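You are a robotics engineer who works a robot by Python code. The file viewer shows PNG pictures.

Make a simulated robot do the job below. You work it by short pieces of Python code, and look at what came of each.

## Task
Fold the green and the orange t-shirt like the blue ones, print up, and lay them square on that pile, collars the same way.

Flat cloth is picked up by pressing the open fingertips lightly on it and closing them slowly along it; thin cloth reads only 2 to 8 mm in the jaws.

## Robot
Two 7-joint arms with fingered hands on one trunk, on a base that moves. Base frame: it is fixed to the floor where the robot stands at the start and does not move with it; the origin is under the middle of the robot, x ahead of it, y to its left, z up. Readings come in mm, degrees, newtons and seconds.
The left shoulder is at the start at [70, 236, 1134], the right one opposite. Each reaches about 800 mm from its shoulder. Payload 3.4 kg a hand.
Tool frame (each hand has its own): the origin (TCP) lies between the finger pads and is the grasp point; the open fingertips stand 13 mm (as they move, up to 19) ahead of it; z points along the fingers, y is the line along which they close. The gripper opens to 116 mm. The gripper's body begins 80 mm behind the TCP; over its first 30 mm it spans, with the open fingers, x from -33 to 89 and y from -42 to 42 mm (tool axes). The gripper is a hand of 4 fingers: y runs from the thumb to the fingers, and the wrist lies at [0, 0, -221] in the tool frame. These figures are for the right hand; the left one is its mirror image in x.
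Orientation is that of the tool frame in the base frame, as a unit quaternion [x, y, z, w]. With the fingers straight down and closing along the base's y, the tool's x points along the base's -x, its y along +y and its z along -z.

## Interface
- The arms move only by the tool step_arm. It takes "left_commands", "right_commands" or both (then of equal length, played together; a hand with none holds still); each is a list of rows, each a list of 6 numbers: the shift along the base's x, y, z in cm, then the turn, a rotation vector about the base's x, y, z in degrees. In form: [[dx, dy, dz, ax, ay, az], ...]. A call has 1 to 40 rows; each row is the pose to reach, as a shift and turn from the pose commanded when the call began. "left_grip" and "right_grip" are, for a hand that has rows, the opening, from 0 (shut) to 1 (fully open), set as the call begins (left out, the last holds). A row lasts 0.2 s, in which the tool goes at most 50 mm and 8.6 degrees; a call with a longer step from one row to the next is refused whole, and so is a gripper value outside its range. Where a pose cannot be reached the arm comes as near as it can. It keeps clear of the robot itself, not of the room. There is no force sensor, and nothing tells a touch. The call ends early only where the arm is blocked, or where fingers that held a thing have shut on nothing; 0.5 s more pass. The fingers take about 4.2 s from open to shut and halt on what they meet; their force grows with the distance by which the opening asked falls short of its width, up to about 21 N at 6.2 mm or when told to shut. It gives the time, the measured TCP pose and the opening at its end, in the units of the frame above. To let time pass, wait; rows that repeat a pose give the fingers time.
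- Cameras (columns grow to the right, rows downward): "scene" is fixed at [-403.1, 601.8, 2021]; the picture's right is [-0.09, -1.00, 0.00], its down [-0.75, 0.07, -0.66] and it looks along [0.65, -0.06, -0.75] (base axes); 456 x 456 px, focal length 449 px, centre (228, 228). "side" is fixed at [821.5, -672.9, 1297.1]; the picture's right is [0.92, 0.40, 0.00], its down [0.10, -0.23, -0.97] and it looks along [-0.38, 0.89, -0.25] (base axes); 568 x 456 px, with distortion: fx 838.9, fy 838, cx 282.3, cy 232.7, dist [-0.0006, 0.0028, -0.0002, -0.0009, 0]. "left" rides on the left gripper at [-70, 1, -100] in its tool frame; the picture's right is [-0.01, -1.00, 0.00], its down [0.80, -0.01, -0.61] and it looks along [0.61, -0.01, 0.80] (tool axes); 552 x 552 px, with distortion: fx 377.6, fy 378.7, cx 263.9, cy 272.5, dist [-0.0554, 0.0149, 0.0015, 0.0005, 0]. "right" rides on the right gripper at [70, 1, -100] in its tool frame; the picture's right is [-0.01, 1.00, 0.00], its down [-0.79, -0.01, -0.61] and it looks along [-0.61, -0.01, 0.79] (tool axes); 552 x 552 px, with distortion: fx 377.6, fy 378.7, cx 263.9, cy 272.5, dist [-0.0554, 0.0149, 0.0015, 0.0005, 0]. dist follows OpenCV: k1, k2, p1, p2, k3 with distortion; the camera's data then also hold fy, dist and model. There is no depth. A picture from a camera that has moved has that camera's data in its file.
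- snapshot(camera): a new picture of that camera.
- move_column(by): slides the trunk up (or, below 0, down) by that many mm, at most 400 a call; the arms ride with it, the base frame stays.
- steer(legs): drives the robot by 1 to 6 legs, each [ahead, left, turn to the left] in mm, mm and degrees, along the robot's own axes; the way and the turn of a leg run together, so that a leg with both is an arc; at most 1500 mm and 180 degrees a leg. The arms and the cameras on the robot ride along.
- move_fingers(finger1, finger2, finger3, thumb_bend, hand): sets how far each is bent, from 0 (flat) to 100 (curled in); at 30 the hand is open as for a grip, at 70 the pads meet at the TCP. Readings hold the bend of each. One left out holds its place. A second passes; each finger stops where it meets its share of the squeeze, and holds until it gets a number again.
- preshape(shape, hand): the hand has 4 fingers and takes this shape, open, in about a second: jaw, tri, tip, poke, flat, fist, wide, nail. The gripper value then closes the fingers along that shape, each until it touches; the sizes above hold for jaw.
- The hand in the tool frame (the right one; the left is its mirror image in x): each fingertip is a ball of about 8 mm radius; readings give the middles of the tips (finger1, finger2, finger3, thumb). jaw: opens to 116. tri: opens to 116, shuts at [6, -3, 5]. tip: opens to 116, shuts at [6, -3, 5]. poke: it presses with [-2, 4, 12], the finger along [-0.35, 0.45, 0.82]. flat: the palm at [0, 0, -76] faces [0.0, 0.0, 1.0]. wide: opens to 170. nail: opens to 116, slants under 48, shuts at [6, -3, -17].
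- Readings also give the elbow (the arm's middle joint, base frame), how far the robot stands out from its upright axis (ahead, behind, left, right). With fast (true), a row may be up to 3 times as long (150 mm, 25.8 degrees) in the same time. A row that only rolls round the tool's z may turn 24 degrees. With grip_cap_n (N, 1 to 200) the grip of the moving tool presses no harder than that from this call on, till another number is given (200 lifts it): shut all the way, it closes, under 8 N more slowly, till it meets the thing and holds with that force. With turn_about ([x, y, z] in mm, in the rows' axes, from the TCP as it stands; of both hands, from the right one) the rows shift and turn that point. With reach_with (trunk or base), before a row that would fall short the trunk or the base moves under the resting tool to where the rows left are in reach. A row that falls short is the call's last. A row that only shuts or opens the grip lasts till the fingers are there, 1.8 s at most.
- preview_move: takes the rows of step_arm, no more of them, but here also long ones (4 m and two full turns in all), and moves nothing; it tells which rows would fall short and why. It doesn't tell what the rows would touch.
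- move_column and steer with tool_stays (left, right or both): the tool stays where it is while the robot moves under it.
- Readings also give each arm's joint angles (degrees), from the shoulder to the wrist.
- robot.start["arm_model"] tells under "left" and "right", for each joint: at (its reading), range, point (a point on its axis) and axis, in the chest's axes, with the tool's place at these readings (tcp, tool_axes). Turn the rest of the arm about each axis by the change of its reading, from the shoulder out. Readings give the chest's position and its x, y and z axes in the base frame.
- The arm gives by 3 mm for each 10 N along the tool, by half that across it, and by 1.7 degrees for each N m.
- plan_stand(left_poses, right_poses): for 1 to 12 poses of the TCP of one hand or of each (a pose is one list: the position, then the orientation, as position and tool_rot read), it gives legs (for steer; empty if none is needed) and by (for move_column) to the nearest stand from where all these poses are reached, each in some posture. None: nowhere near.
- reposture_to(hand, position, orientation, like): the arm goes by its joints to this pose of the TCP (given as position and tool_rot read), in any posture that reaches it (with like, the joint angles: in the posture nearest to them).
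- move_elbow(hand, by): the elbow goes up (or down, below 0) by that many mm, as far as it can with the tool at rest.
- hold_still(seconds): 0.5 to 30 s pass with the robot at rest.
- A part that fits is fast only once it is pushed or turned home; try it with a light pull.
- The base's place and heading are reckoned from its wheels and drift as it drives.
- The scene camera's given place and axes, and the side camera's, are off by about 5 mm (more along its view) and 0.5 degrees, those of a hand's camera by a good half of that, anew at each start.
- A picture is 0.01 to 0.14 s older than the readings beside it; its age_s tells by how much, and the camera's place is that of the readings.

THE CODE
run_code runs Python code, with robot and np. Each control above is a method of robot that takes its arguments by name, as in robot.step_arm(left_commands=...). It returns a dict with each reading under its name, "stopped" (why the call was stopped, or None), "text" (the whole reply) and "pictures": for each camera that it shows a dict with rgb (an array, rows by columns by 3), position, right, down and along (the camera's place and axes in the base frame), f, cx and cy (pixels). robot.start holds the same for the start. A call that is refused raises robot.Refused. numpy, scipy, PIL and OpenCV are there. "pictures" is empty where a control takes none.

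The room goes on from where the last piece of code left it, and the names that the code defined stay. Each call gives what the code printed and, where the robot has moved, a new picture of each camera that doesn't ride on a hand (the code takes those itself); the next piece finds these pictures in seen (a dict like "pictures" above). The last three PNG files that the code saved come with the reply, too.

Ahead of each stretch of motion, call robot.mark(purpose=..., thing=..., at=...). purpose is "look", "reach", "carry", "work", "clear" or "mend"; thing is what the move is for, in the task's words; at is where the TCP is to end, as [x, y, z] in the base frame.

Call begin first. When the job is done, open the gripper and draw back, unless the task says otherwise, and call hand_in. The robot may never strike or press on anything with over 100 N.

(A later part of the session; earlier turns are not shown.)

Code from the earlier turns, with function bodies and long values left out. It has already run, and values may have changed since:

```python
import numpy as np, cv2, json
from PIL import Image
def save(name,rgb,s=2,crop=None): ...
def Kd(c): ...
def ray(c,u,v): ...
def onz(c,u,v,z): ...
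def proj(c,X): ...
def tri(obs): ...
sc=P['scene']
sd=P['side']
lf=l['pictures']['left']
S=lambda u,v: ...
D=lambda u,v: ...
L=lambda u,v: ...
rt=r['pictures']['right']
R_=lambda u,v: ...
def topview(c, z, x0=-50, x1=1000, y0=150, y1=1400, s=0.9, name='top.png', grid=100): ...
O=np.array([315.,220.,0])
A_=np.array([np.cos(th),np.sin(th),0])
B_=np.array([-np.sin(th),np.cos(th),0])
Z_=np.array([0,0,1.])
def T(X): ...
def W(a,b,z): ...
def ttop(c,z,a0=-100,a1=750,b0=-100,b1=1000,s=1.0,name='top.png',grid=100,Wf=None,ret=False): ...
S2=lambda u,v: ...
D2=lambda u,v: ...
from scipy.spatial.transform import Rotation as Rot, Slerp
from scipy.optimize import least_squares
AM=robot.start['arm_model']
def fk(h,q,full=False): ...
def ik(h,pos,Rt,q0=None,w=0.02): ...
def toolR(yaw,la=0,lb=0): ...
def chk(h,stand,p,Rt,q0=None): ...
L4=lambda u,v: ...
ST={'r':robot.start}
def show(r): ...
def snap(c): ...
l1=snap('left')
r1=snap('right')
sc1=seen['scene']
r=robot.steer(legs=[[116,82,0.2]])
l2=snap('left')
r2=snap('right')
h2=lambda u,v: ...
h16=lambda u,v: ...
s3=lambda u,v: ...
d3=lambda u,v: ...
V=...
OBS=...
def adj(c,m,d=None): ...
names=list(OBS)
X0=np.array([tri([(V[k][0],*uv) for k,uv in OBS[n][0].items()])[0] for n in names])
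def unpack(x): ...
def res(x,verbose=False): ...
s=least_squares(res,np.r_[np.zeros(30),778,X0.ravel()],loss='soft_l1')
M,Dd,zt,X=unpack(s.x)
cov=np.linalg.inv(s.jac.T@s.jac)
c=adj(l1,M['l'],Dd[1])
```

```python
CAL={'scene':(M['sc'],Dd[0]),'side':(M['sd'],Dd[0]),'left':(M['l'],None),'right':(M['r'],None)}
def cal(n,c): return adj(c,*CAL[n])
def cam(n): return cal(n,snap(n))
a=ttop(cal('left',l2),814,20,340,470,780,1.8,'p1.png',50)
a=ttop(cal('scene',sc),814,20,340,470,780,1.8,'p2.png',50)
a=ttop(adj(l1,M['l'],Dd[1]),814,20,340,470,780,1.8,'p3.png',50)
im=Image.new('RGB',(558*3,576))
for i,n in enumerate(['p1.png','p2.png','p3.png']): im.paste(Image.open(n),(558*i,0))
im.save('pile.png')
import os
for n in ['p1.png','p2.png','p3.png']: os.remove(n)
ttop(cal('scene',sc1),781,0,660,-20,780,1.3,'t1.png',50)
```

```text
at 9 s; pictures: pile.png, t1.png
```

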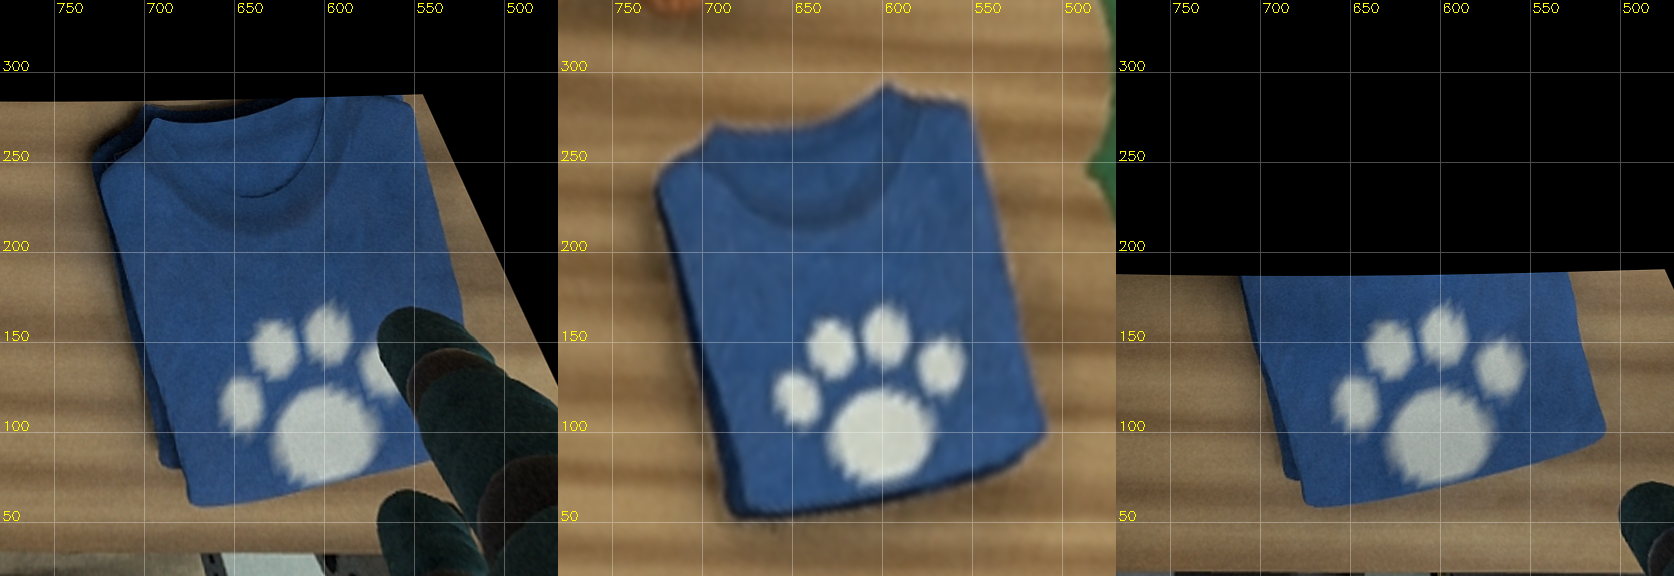

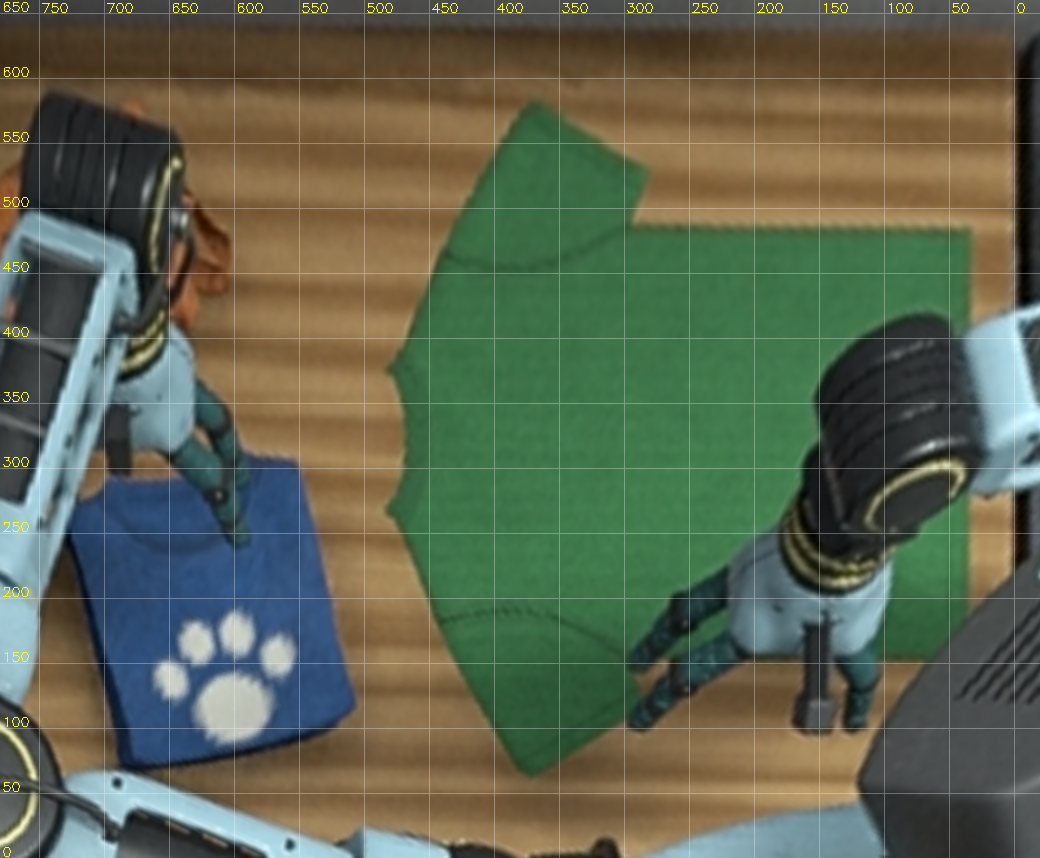

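```python
from scipy.interpolate import PchipInterpolator
RT=np.stack([A_,B_,Z_],1)   # table -> base
def state_from(r,h,ref=None):
    p=(np.array(r[h+'_position'])-O)@RT; R=RT.T@Rot.from_quat(r[h+'_tool_rot']).as_matrix()
    up=-R[:,2]; ax=np.cross([0,0,1],up); n=np.linalg.norm(ax); ang=np.degrees(np.arctan2(n,up[2]))
    rv=ax/n*ang if n>1e-9 else np.zeros(3); la,lb=rv[1],-rv[0]
    y=Rot.from_rotvec(np.radians(rv)).inv().apply(R[:,1]); yaw=np.degrees(np.arctan2(y[1],y[0]))
    if ref is not None: yaw+=360*np.round((ref-yaw)/360)
    return np.r_[p,yaw,la,lb]
CMD={h:state_from(ST['r'],h,90) for h in('left','right')}
def sync(r=None):
    r=r or ST['r']
    for h in CMD: CMD[h]=state_from(r,h,CMD[h][3])
def rowsof(h,S_):
    s0=CMD[h]; R0=toolR(*s0[3:]); out=[]
    for s_ in S_:
        d=RT@(s_[:3]-s0[:3])/10; rv=RT@Rot.from_matrix(toolR(*s_[3:])@R0.T).as_rotvec()
        out.append([float(x) for x in np.r_[d,np.degrees(rv)].round(3)])
    return out
def plan(left=None,right=None,v=38,w=6.8,n=None,hold=0):
    ways={h:np.array([CMD[h]]+[np.r_[p,CMD[h][len(p):]] if len(p)<6 else p for p in wp],float) for h,wp in(('left',left),('right',right)) if wp is not None}
    dur=0
    for h,wy in ways.items():
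        d=np.linalg.norm(np.diff(wy[:,:3],axis=0),axis=1)/v
        an=np.array([np.degrees(Rot.from_matrix(toolR(*wy[i+1,3:])@toolR(*wy[i,3:]).T).magnitude()) if abs(wy[i+1,3]-wy[i,3])<170 else abs(wy[i+1,3]-wy[i,3]) for i in range(len(wy)-1)])/w
        dur=np.maximum(dur,np.maximum(d,an))
    t=np.r_[0,np.cumsum(np.maximum(dur,.3))]
    N=n or max(1,int(np.ceil(t[-1]*1.12)))
    while True:
        u=np.arange(1,N+1)/N; u=u-0.35*np.sin(2*np.pi*u)/(2*np.pi)*(N>3)
        S_={h:PchipInterpolator(t,wy)(u*t[-1]) for h,wy in ways.items()}
        ok=True
        for h,ss in S_.items():
            al=np.vstack([CMD[h],ss])
            if np.linalg.norm(np.diff(al[:,:3],axis=0),axis=1).max()>49: ok=False
            if max(np.degrees(Rot.from_matrix(toolR(*al[i+1,3:])@toolR(*al[i,3:]).T).magnitude()) for i in range(N))>8.4: ok=False
        if ok: break
        N+=1
    return {h:np.vstack([ss]+[ss[-1]]*hold) for h,ss in S_.items()}
def preview(**k):
    S_=plan(**k); r=robot.preview_move(**{h+'_commands':rowsof(h,s_[:40]) for h,s_ in S_.items()}); print(len(list(S_.values())[0]),'rows:',r['text'])
def play(S_,gl=None,gr=None,quiet=False,**kw):
    N=len(list(S_.values())[0])
    for i in range(0,N,40):
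        a={h+'_commands':rowsof(h,s_[i:i+40]) for h,s_ in S_.items()}
        if i==0:
            if gl is not None: a['left_grip']=float(np.clip(gl/116,0,1))
            if gr is not None: a['right_grip']=float(np.clip(gr/116,0,1))
        r=robot.step_arm(**a,**kw); ST['r']=r
        for h,s_ in S_.items(): CMD[h]=s_[i:i+40][-1].copy()
        if r['stopped']:
            print(r['text']); sync(r); break
    if not quiet:
        show(r)
        for h in S_: print('  err',h,(state_from(r,h,CMD[h][3])-CMD[h]).round(1))
    return r
def move(left=None,right=None,gl=None,gr=None,v=38,w=6.8,n=None,hold=0,quiet=False,**kw):
    return play(plan(left,right,v,w,n,hold),gl,gr,quiet,**kw)
def tips(h,r=None):
    r=r or ST['r']; R=Rot.from_quat(r[h+'_tool_rot']).as_matrix()
    return T(np.array(r[h+'_fingertips'])@R.T+r[h+'_position'])
def mark(p,thing,at): robot.mark(purpose=p,thing=thing,at=[float(x) for x in W(*at[:3]).round()])
print(CMD)
nrm=np.array([.845,.535]); cuff=np.array([61.4,372.4])+38*np.array([.535,-.845])
gL=cuff+nrm*24; gR=np.array([153.3+24,66]); print(gL,gR)
preview(left=[(160,520,930,160,0,0),(*gL,830,212.3,0,0)],right=[(150,170,930,35,0,0),(*gR,830,0,0,0)])
```

```text
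{'left': array([2.19952214e+02, 7.34346406e+02, 1.01100000e+03, 8.99421214e+01,
       1.31706651e-01, 9.43659470e-02]), 'right': array([9.66470176e+01, 3.50095136e+02, 1.02730000e+03, 8.98290480e+01,
       1.50605749e-01, 2.07287019e-01])}
[102.01 353.13] [177.3  66. ]
21 rows: left hand would fall short: row 18, 19, 20, 21 (row 18: joint 1, 2 at its end (1 is at the shoulder); short by 11.0 mm and 2.0 degrees; the last pose is in reach with the trunk moved by 100.0 mm; with reach_with the robot looks for a place from which the rows are in reach)
left fingertips at the last pose, as now bent (base frame): [[241.0, 547.0, 826.0], [271.0, 523.0, 826.0], [354.0, 625.0, 826.0], [324.0, 649.0, 826.0]]
right fingertips at the last pose, as now bent (base frame): [[518.0, 377.0, 826.0], [530.0, 341.0, 826.0], [405.0, 299.0, 825.0], [393.0, 335.0, 825.0]]
at 9 s; pictures: scene, side
```

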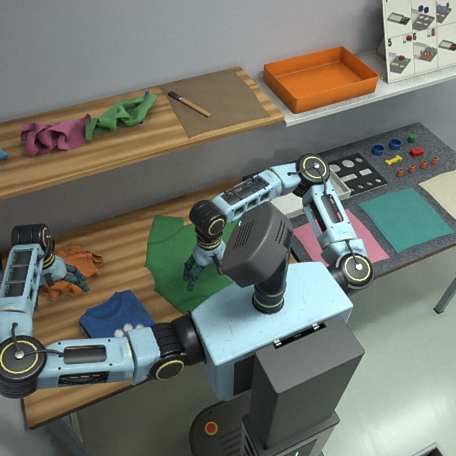

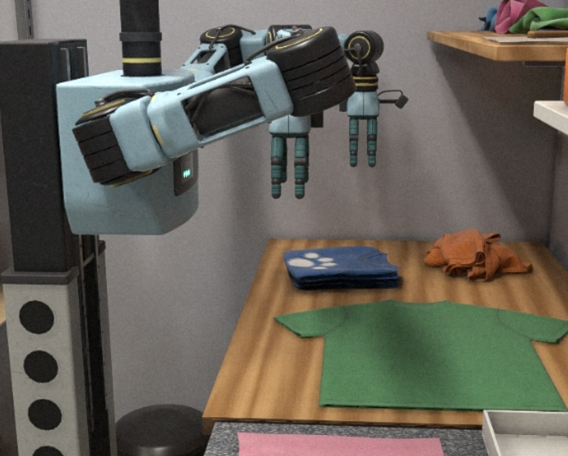

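```python
def stand_now(r=None):
    r=r or ST['r']; c=T(r['chest position']); return (c[0],c[1],r['robot x, y, heading'][2]-18.7,c[2])
def manifold(h,s_,stand=None,n=40,seed=0):
    stand=stand or stand_now(); rg=np.array(AM[h]['range']); rs=np.random.RandomState(seed); out=[]
    for i in range(n):
        q,e,el=chk(h,stand,s_[:3],toolR(*s_[3:]),rs.uniform(rg[:,0],rg[:,1]))
        if e<1: out.append((el[2],q.astype(int).tolist(),el))
    for o in sorted(out,key=lambda o:o[0]): print(o[1],o[2])
manifold('left',np.array([*gL,790,212,0,0]))
print(); manifold('right',np.array([*gR,790,0,0,0]),n=25)
for wp in ([(280,650,880,130,0,0),(250,450,860,170,0,0),(*gL,830,212.3,0,0)],[(200,700,860,110,0,0),(180,500,860,170,0,0),(*gL,830,212.3,0,0)],[(330,560,900,140,0,0),(*gL,830,212.3,0,0)]):
    preview(left=wp)
```

```text
[29, 23, -64, 126, 40, -113, -70] [ 24. 631. 913.]
[29, 23, -64, 126, 40, -113, -70] [ 23. 631. 913.]
[29, 23, -64, 125, -140, 113, 110] [ 24. 631. 913.]
[32, 24, -66, 125, -138, 112, 112] [ 31. 635. 919.]
[35, 26, -69, 126, 45, -109, -66] [ 42. 641. 930.]
[37, 26, -70, 125, -134, 109, 115] [ 46. 643. 934.]
[39, 27, -72, 125, -132, 107, 117] [ 53. 646. 942.]
[46, 28, -78, 126, 53, -103, -60] [ 71. 653. 963.]
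[54, 30, -84, 126, 57, -97, -56] [ 89. 657. 988.]
[94, 22, -118, 125, -103, 66, 137] [ 147.  626. 1140.]
[101, 18, -124, 125, -99, 59, 139] [ 149.  608. 1172.]
[102, 18, -124, 126, -99, 59, 139] [ 149.  607. 1174.]
[134, -16, -145, 126, 119, -17, -53] [  86.  458. 1297.]

[5, 37, -16, 125, 40, -113, 35] [-69. -84. 913.]
[5, 37, -16, 125, 41, -113, 35] [-69. -84. 913.]
[5, 39, -17, 125, -137, 112, -143] [-67. -92. 920.]
[6, 41, -19, 125, 44, -110, 38] [-65. -98. 925.]
[15, 54, -32, 125, 55, -100, 47] [ -45. -139.  974.]
[46, 67, -67, 125, 67, -85, 56] [ -14. -168. 1051.]
[67, 69, -90, 125, -109, 78, -122] [  -0. -171. 1084.]
[94, 66, -119, 125, -104, 69, -119] [  18. -166. 1128.]
[-64, 123, 36, 125, 83, -56, 64] [  42. -146. 1184.]
[-49, 145, 15, 125, -83, 34, -116] [  76.  -77. 1261.]
21 rows: left hand would fall short: row 14, 15, 16, 17, 18, 19, 20, 21 (row 14: joint 1, 2 at its end (1 is at the shoulder); short by 8.0 mm and 2.0 degrees; the last pose is in reach with the trunk moved by 100.0 mm; with reach_with the robot looks for a place from which the rows are in reach)
left fingertips at the last pose, as now bent (base frame): [[241.0, 547.0, 826.0], [271.0, 523.0, 826.0], [354.0, 625.0, 826.0], [324.0, 649.0, 826.0]]
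23 rows: left hand would fall short: row 18, 19, 20, 21, 22, 23 (row 18: the arm would meet the other arm; short by 11.0 mm and 3.0 degrees; the last pose is in reach with the trunk moved by 100.0 mm; with reach_with the robot looks for a place from which the rows are in reach)
left fingertips at the last pose, as now bent (base frame): [[241.0, 547.0, 826.0], [271.0, 523.0, 826.0], [354.0, 625.0, 826.0], [324.0, 649.0, 826.0]]
21 rows: left hand would fall short: row 14, 15, 16, 17, 18, 19, 20, 21 (row 14: joint 1, 2 at its end (1 is at the shoulder); short by 11.0 mm and 2.0 degrees; the last pose is in reach with the trunk moved by 100.0 mm; with reach_with the robot looks for a place from which the rows are in reach)
left fingertips at the last pose, as now bent (base frame): [[241.0, 547.0, 826.0], [271.0, 523.0, 826.0], [354.0, 625.0, 826.0], [324.0, 649.0, 826.0]]
at 9 s; pictures: scene, side
```

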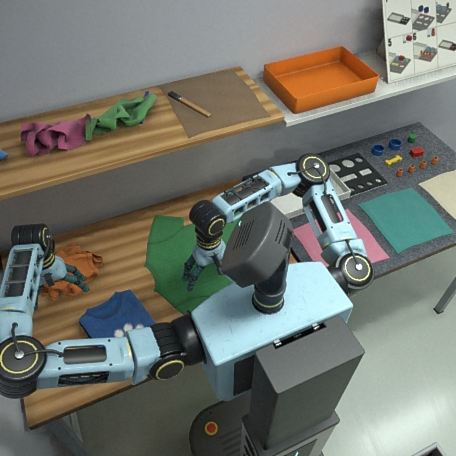

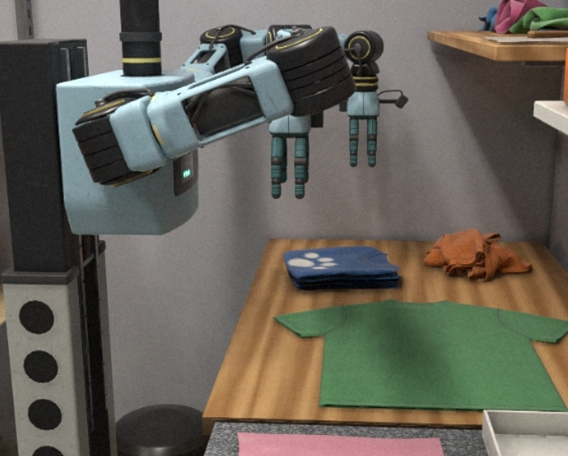

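```python
preview(left=[(200,690,870,115,0,0),(170,500,860,170,0,0),(*gL,830,212.3,0,0)],right=[(140,230,950,55,0,0),(170,110,880,18,0,0),(*gR,830,0,0,0)])
preview(left=[(200,690,870,115,0,0),(170,500,860,170,0,0),(*gL,830,212.3,0,0),(*gL,795,212.3,0,0),(230,350,900,180,0,0),(365,350,805,148,0,0)],right=[(140,230,950,55,0,0),(170,110,880,18,0,0),(*gR,830,0,0,0),(*gR,795,0,0,0),(230,66,830,0,0,0),(275,66,800,0,0,0)])
```

```text
23 rows: left hand would fall short: row 20, 21, 22, 23 (row 20: joint 1, 2 at its end (1 is at the shoulder); short by 18.0 mm and 4.0 degrees; the last pose is in reach with the trunk moved by 100.0 mm; with reach_with the robot looks for a place from which the rows are in reach)
left fingertips at the last pose, as now bent (base frame): [[241.0, 547.0, 826.0], [271.0, 523.0, 826.0], [354.0, 625.0, 826.0], [324.0, 649.0, 826.0]]
right fingertips at the last pose, as now bent (base frame): [[518.0, 377.0, 826.0], [530.0, 341.0, 826.0], [405.0, 299.0, 825.0], [393.0, 335.0, 825.0]]
43 rows: left hand would fall short: row 24, 25, 26, 27, 28, 29, 30, 31, 32, 33, 34, 35, 36, 37, 38, 39, 40 (row 24: joint 1, 2 at its end (1 is at the shoulder); short by 26.0 mm and 6.0 degrees; another posture of the arm reaches the last pose; with reach_with the robot looks for a place from which the rows are in reach)
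left fingertips at the last pose, as now bent (base frame): [[445.0, 678.0, 849.0], [442.0, 640.0, 849.0], [574.0, 631.0, 849.0], [577.0, 669.0, 849.0]]
right fingertips at the last pose, as now bent (base frame): [[598.0, 404.0, 811.0], [611.0, 368.0, 811.0], [486.0, 326.0, 811.0], [473.0, 362.0, 811.0]]
at 9 s; pictures: scene, side
```

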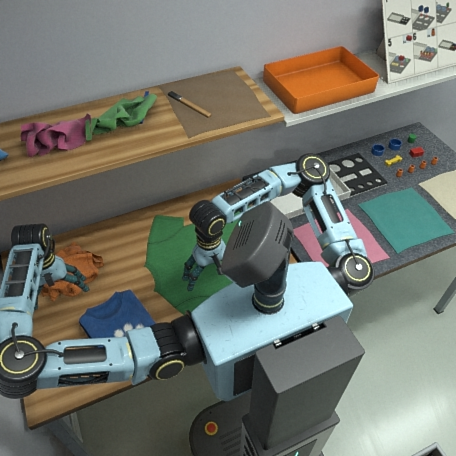

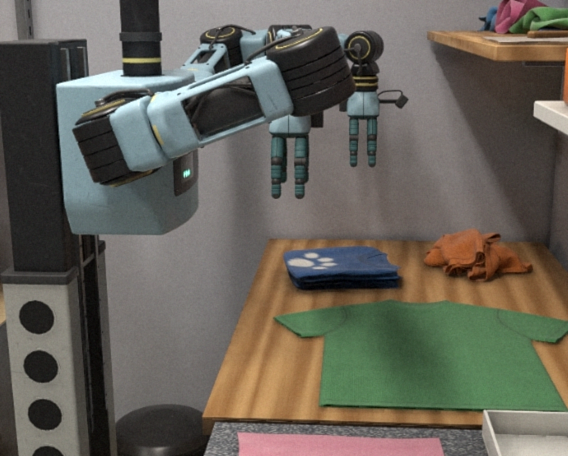

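```python
def jpath(h,q1,q0=None,stand=None):
    a,b,hd,zc=stand or stand_now(); Rz=Rot.from_euler('z',hd,degrees=True).as_matrix()
    q0=np.array(ST['r'][h+'_joint angles'] if q0 is None else q0)
    for f in np.linspace(0,1,9):
        p,R,pts=fk(h,q0+(np.array(q1)-q0)*f,True)
        print((Rz@p+[a,b,zc]).round(),'z axis',(Rz@R[:,2]).round(2),'elb',(Rz@pts[3]+[a,b,zc]).round(),'wr',(Rz@pts[5]+[a,b,zc]).round())
qLt,e,el=chk('left',stand_now(),(*gL,845),toolR(212.3),[70,30,-95,126,-115,90,125]);print(qLt,e,el)
jpath('left',qLt)
```

```text
[  72.   30.  -89.  129. -107.   93.  131.] 0.0 [ 123.  657. 1057.]
[ 216.  735. 1014.] z axis [ 0.  0. -1.] elb [ -81.  804. 1223.] wr [ 216.  735. 1236.]
[198. 730. 963.] z axis [-0.03 -0.09 -1.  ] elb [ -91.  817. 1177.] wr [ 206.  750. 1184.]
[189. 695. 916.] z axis [-0.07 -0.18 -0.98] elb [ -87.  820. 1129.] wr [ 206.  734. 1133.]
[187. 638. 880.] z axis [-0.12 -0.24 -0.96] elb [ -67.  813. 1086.] wr [ 213.  691. 1093.]
[184. 567. 858.] z axis [-0.16 -0.27 -0.95] elb [ -35.  796. 1052.] wr [ 218.  627. 1069.]
[174. 494. 850.] z axis [-0.18 -0.26 -0.95] elb [   5.  771. 1031.] wr [ 214.  551. 1061.]
[156. 429. 850.] z axis [-0.17 -0.2  -0.97] elb [  48.  738. 1026.] wr [ 194.  473. 1064.]
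[131. 381. 850.] z axis [-0.11 -0.11 -0.99] elb [  89.  701. 1035.] wr [ 156.  405. 1069.]
[106. 353. 846.] z axis [-0.   -0.01 -1.  ] elb [ 123.  659. 1058.] wr [ 106.  355. 1067.]
at 9 s; pictures: none, as the robot has not moved
```

```python
mark('reach','green t-shirt: near hem corner and near sleeve',(*gR,830))
r=move(left=[(205,710,940,105,0,0),(195,670,905,120,0,0)],right=[(150,190,930,40,0,0),(*gR,830,0,0,0)],gl=30,gr=30)
jpath('left',qLt)
print(tips('right'))
```

```text
stop: None t 13.4 base [-187.1  313.8] 0.1 chest z 1132.4
  left [193.8 669.2 905.8] gap 28.6 bend [60.0, 60.0, 60.0, 60.0] q [-14, 106, 6, 122, -80, 75, -27] elb [ -67.7  807.3 1203. ]
  right [176.8  65.4 830.3] gap 29.1 bend [60.0, 60.0, 60.0, 60.0] q [93, 70, -110, 129, 80, -76, 60] elb [   2.4 -173.9 1130. ]
  err left [-1.2 -0.8  0.8 -0.2  0.2 -0.1]
  err right [-0.5 -0.6  0.3 -0.1  0.1  0.1]
[190. 669. 908.] z axis [-0.  0. -1.] elb [ -70.  806. 1205.] wr [ 191.  668. 1129.]
[175. 662. 883.] z axis [-0.02 -0.09 -1.  ] elb [ -87.  817. 1162.] wr [ 180.  681. 1103.]
[166. 629. 859.] z axis [-0.05 -0.19 -0.98] elb [ -87.  818. 1116.] wr [ 177.  670. 1076.]
[162. 577. 842.] z axis [-0.08 -0.27 -0.96] elb [ -70.  809. 1073.] wr [ 180.  637. 1054.]
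[158. 517. 835.] z axis [-0.12 -0.31 -0.94] elb [ -40.  792. 1040.] wr [ 184.  586. 1044.]
[149. 456. 837.] z axis [-0.15 -0.31 -0.94] elb [   0.  767. 1020.] wr [ 183.  524. 1045.]
[135. 405. 842.] z axis [-0.16 -0.25 -0.96] elb [  45.  735. 1017.] wr [ 170.  460. 1054.]
[118. 369. 846.] z axis [-0.11 -0.14 -0.98] elb [  87.  698. 1029.] wr [ 143.  400. 1064.]
[106. 352. 845.] z axis [-0.   -0.01 -1.  ] elb [ 122.  657. 1057.] wr [ 106.  353. 1066.]
[[199.4  83.6 825.6]
 [199.9  46.4 824.9]
 [154.1  46.8 825.2]
 [154.3  83.8 825.3]]
at 13 s; pictures: scene, side
```

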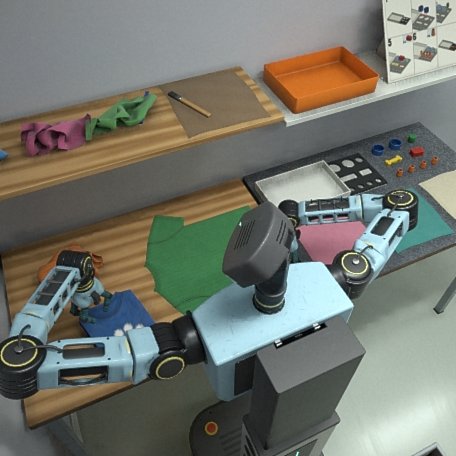

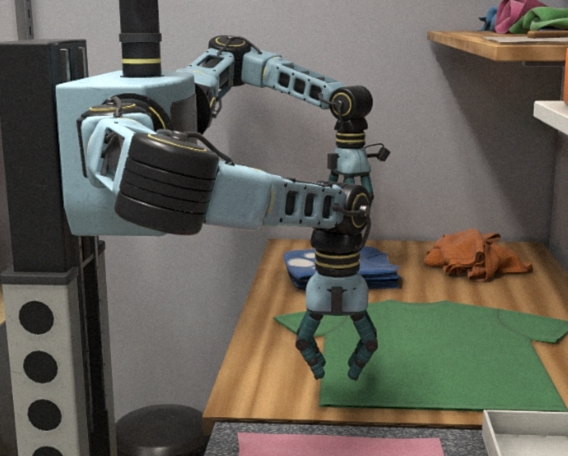

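```python
def repost(h,s_,like):
    q=Rot.from_matrix(RT@toolR(*s_[3:])).as_quat()
    r=robot.reposture_to(hand=h,position=[float(x) for x in W(*s_[:3])],orientation=[float(x) for x in q],like=[float(x) for x in like])
    ST['r']=r; CMD[h]=np.array(s_,float)
    if r['stopped']: sync(r)
    show(r); print('  err',(state_from(r,h,CMD[h][3])-CMD[h]).round(1)); return r
qLt,e,el=chk('left',stand_now(),(*gL,890),toolR(212.3),[85,28,-95,128,-105,90,130]);print(qLt,e,el)
jpath('left',qLt)
mark('reach','green t-shirt: near sleeve',(*gL,890))
r=repost('left',(*gL,890,212.3,0,0),qLt)
l3=cam('left');r3=cam('right')
def draw(c,name,pts=(),s=2,gamma=1.0,crop=None):
    im=np.clip((np.asarray(c['rgb'])/255.)**gamma*255,0,255).astype(np.uint8)
    im=cv2.resize(im,None,fx=s,fy=s,interpolation=cv2.INTER_CUBIC)
    for p in pts:
        u,v=(proj(c,W(*p))[0]+.5)*s-.5
        cv2.circle(im,(int(round(u)),int(round(v))),4,(255,0,0),1)
    if crop: im=im[int(crop[1]*s):int(crop[3]*s),int(crop[0]*s):int(crop[2]*s)]
    if name: Image.fromarray(im).save(name)
    return im
GP=[T(p) for n,p in zip(names,X) if OBS[n][1]=='c']
draw(l3,'l.png',GP+list(tips('left')),1.8);draw(r3,'r.png',GP+list(tips('right')),1.8)
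```

```text
[ 85.  30. -90. 131. -95.  91. 134.] 0.0 [ 134.  656. 1110.]
[190. 669. 908.] z axis [-0.  0. -1.] elb [ -70.  806. 1205.] wr [ 191.  668. 1129.]
[178. 655. 891.] z axis [-0.01 -0.11 -0.99] elb [ -88.  817. 1162.] wr [ 180.  680. 1111.]
[174. 616. 876.] z axis [-0.02 -0.23 -0.97] elb [ -86.  818. 1117.] wr [ 178.  668. 1092.]
[173. 559. 870.] z axis [-0.05 -0.33 -0.94] elb [ -66.  809. 1077.] wr [ 183.  633. 1079.]
[169. 496. 874.] z axis [-0.09 -0.39 -0.92] elb [ -30.  792. 1049.] wr [ 189.  581. 1078.]
[158. 435. 885.] z axis [-0.13 -0.38 -0.92] elb [  15.  767. 1038.] wr [ 186.  520. 1087.]
[139. 388. 894.] z axis [-0.15 -0.31 -0.94] elb [  62.  735. 1045.] wr [ 171.  456. 1102.]
[118. 360. 897.] z axis [-0.11 -0.18 -0.98] elb [ 103.  698. 1071.] wr [ 142.  398. 1114.]
[105. 354. 892.] z axis [ 0.  0. -1.] elb [ 134.  657. 1112.] wr [ 104.  354. 1114.]
stop: None t 16.8 base [-187.1  313.8] 0.0 chest z 1132.7
  left [101.8 352.  890.3] gap 28.6 bend [60.0, 60.0, 60.0, 60.0] q [84, 30, -90, 132, -95, 92, 134] elb [ 135.5  656.2 1107. ]
  right [176.5  64.1 830.4] gap 29.1 bend [60.0, 60.0, 60.0, 60.0] q [94, 70, -111, 129, 80, -76, 60] elb [   2.  -174.9 1131. ]
  err [-0.2 -1.1  0.3 -0.   0.2  0. ]
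at 17 s; pictures: scene, side, l.png, r.png
```

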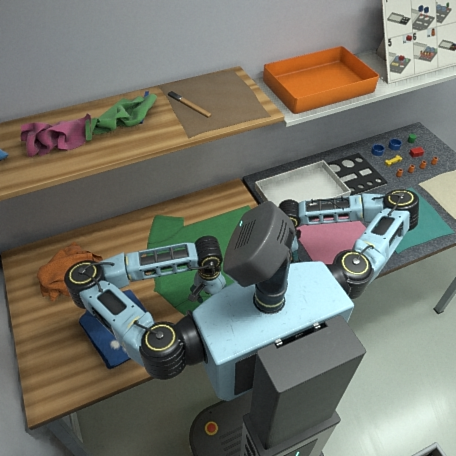

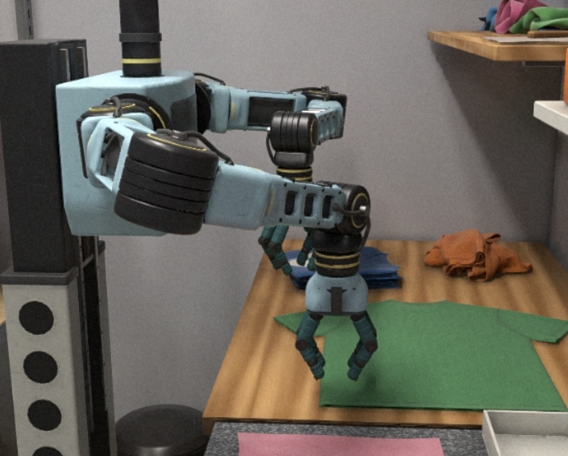

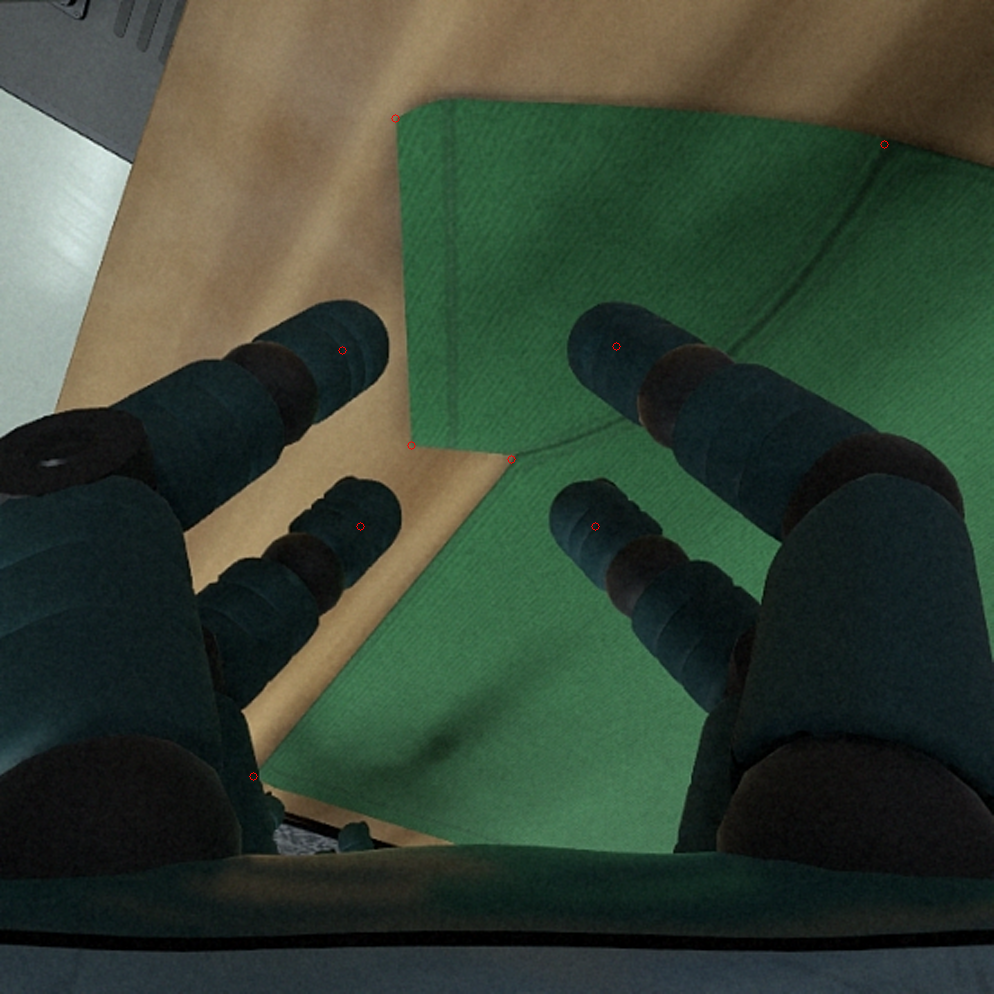

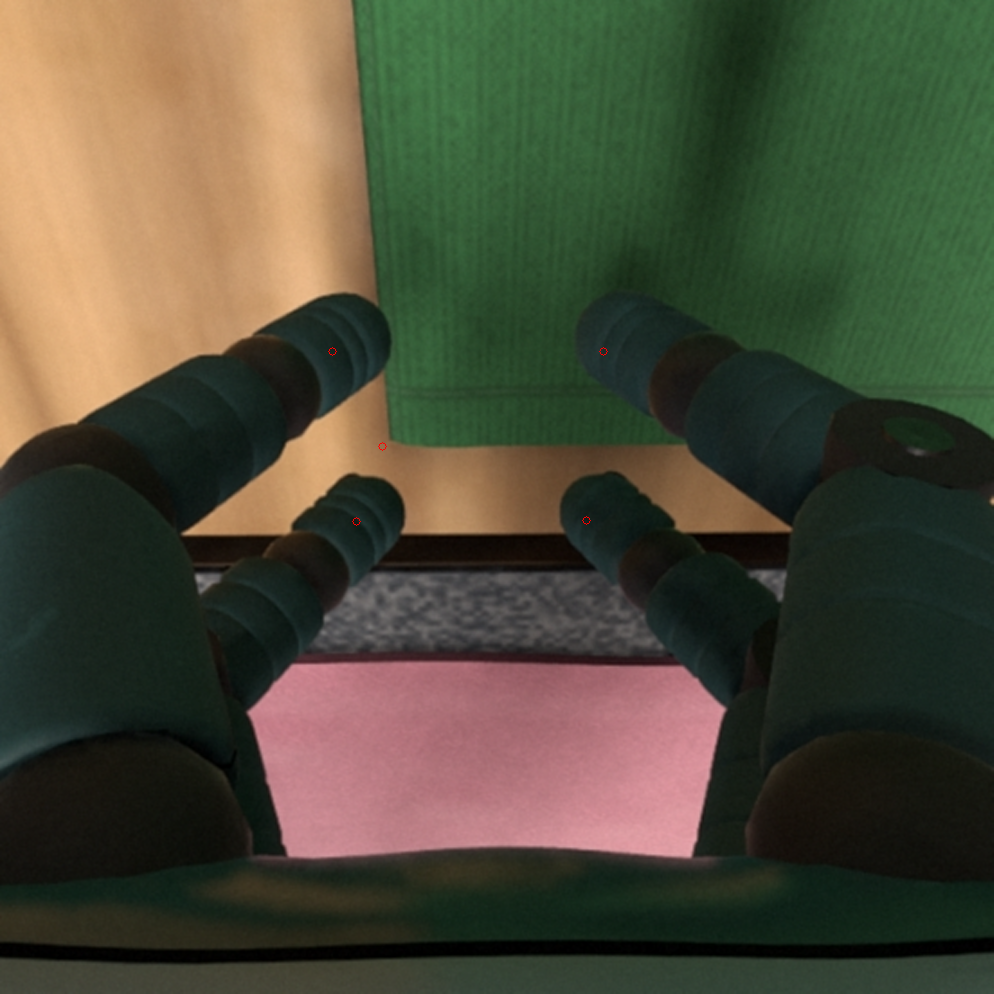

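```python
mark('reach','green t-shirt: near sleeve and hem corner',(*gL,792))
r=move(left=[(*gL,810),(*gL,792)],right=[(*gR,803),(*gR,792)],v=20,n=7)
print(tips('left'),tips('right'))
def both(n='h.png',pl=(),pr=(),s=1.5,gamma=.8,crop=(0,0,552,470)):
    global cl,cr
    cl=cam('left');cr=cam('right')
    Image.fromarray(np.hstack([draw(cl,None,pl,s,gamma,crop),draw(cr,None,pr,s,gamma,crop)])).save(n)
both()
```

```text
stop: None t 18.7 base [-187.1  313.8] 0.1 chest z 1133.2
  left [101.7 352.9 795. ] gap 29.1 bend [60.0, 60.0, 60.0, 60.0] q [75, 29, -101, 126, -112, 84, 132] elb [ 127.3  653.7 1061. ]
  right [176.2  64.  794.6] gap 29.4 bend [60.0, 60.0, 60.0, 60.0] q [89, 68, -113, 126, 75, -71, 61] elb [  10.  -170.2 1120. ]
  err left [-0.3 -0.2  3.  -0.   0.  -0. ]
  err right [-1.1 -2.   2.6 -0.1 -0.2  0. ]
[[ 72.3 356.4 790.1]
 [ 92.4 324.1 790.6]
 [132.1 349.3 790.1]
 [110.6 381.8 789.7]] [[198.9  82.2 790.1]
 [199.4  45.  789.3]
 [153.6  45.4 789.3]
 [153.8  82.4 789.5]]
at 19 s; pictures: scene, side, h.png
```

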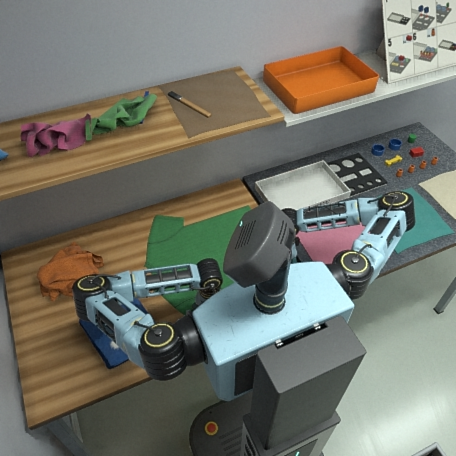

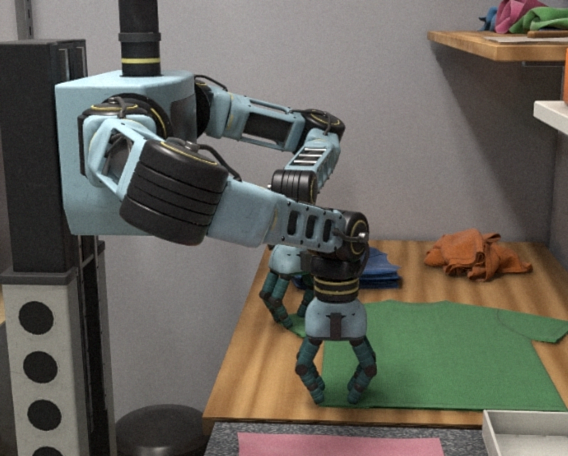

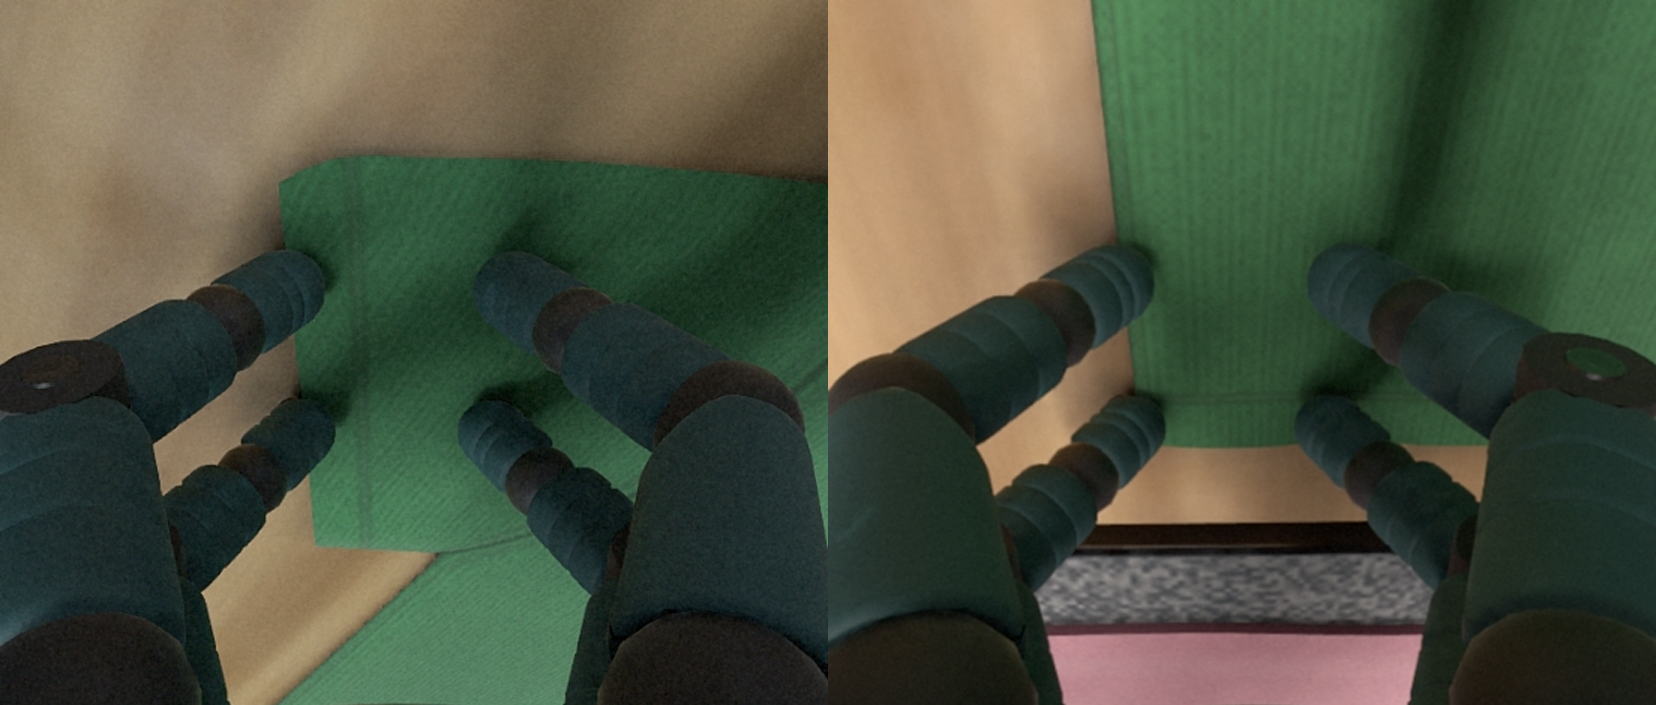

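```python
def lin(h,d,n,hold=0):
    d=np.r_[d,np.zeros(6-len(d))]
    return np.array([CMD[h]+d*min(1,(i+1)/n) for i in range(n+hold)])
mark('work','green t-shirt: pinch near sleeve and hem corner',(*(gL+nrm*10),792))
r=play({'left':lin('left',[*(nrm*10),0],5,4),'right':lin('right',[10,0,0],5,4)},gl=0,gr=0)
print(tips('left'),tips('right'))
both()
```

```text
stop: None t 20.9 base [-187.1  313.8] 0.1 chest z 1132.8
  left [110.4 358.3 795. ] gap 0.0 bend [70.0, 69.0, 71.0, 70.0] q [75, 30, -101, 126, -111, 83, 130] elb [ 125.1  659.7 1063. ]
  right [186.9  64.6 795.5] gap 0.0 bend [68.0, 69.0, 70.0, 70.0] q [89, 67, -112, 124, 76, -71, 60] elb [  16.3 -167.  1120. ]
  err left [-0.1 -0.2  3.   0.1 -0.1  0.1]
  err right [-0.4 -1.4  3.5 -0.1 -0.3  0.1]
[[ 93.6 369.8 789.9]
 [112.2 336.8 789.5]
 [125.9 345.6 789.5]
 [106.6 377.8 791.2]] [[198.2  84.  790.9]
 [197.1  46.1 791.1]
 [180.4  45.7 789.9]
 [181.3  83.1 789.6]]
at 21 s; pictures: scene, side, h.png
```

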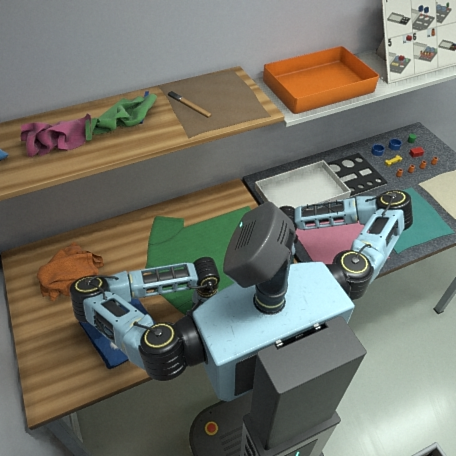

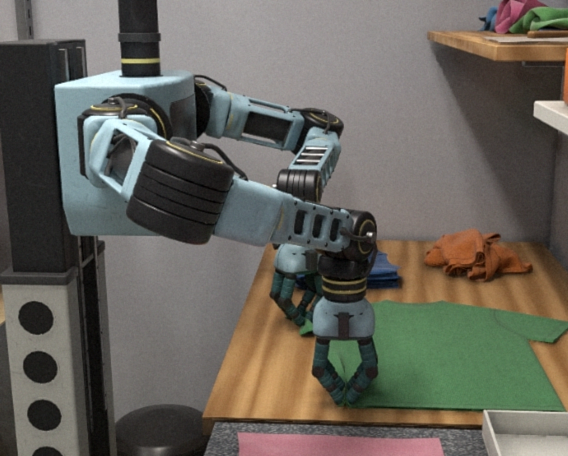

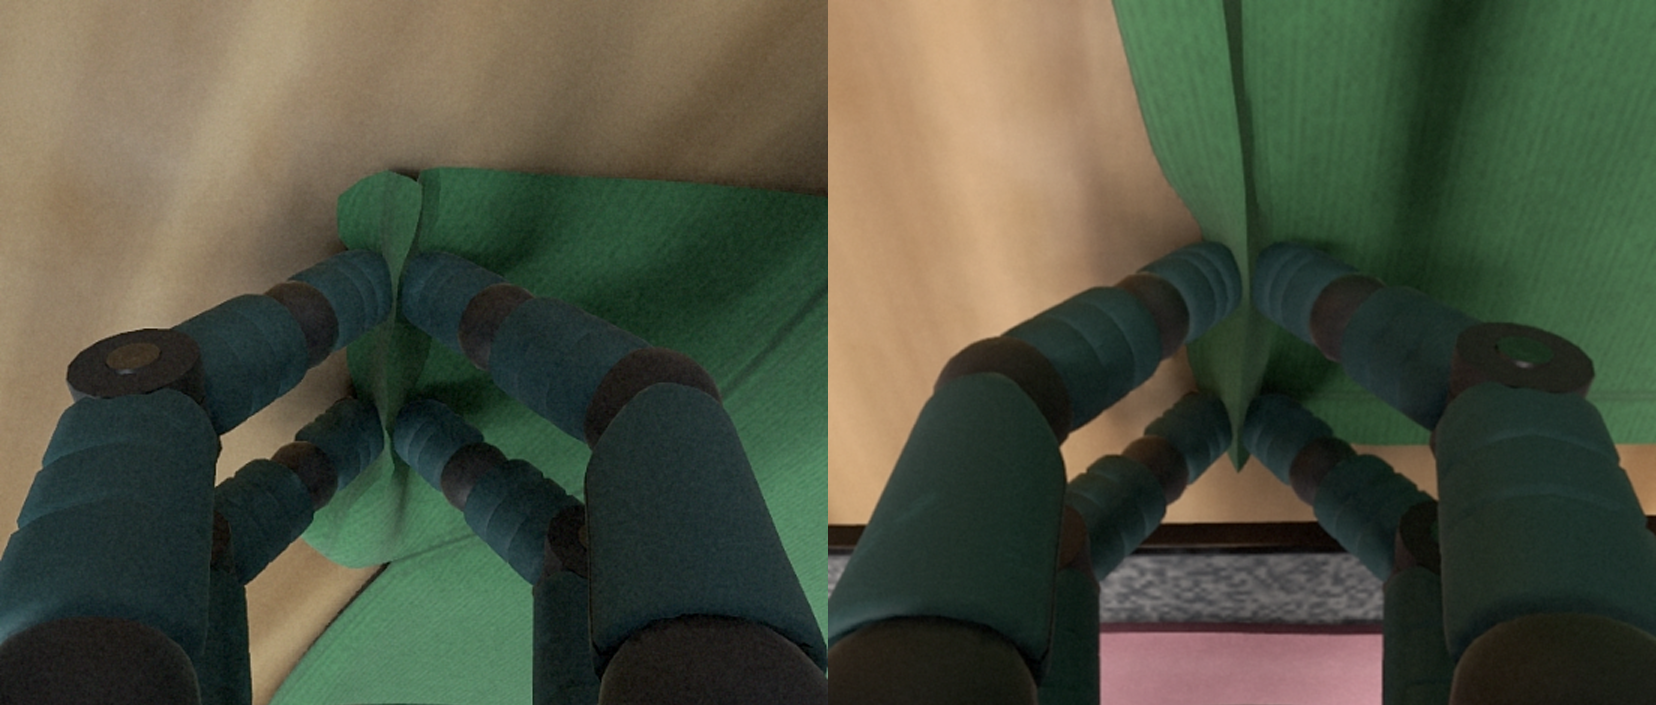

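```python
mark('work','green t-shirt: fold the near side in',(352,358,806))
r=move(left=[(135,358,838,203,0,0),(185,358,875,190,0,0),(245,358,890,177,0,0)],right=[(196,66,810),(214,66,823),(238,66,828)],v=24)
both()
save('s.png',snap('side')['rgb'],3,(220,200,568,456))
```

```text
stop: None t 23.3 base [-187.1  313.8] 0.1 chest z 1134.3
  left [244.9 358.6 890.4] gap 0.0 bend [69.0, 69.0, 71.0, 71.0] q [86, 28, -90, 103, -93, 89, 73] elb [ 139.9  647.3 1118. ]
  right [236.6  64.8 828.6] gap 0.0 bend [68.0, 69.0, 71.0, 70.0] q [93, 61, -109, 115, 84, -75, 54] elb [  37.9 -153.2 1133. ]
  err left [-0.1  0.6  0.4  0.3  0.2  0.1]
  err right [-1.4 -1.2  0.6 -0.1  0.2 -0. ]
at 24 s; pictures: scene, side, h.png, s.png
```

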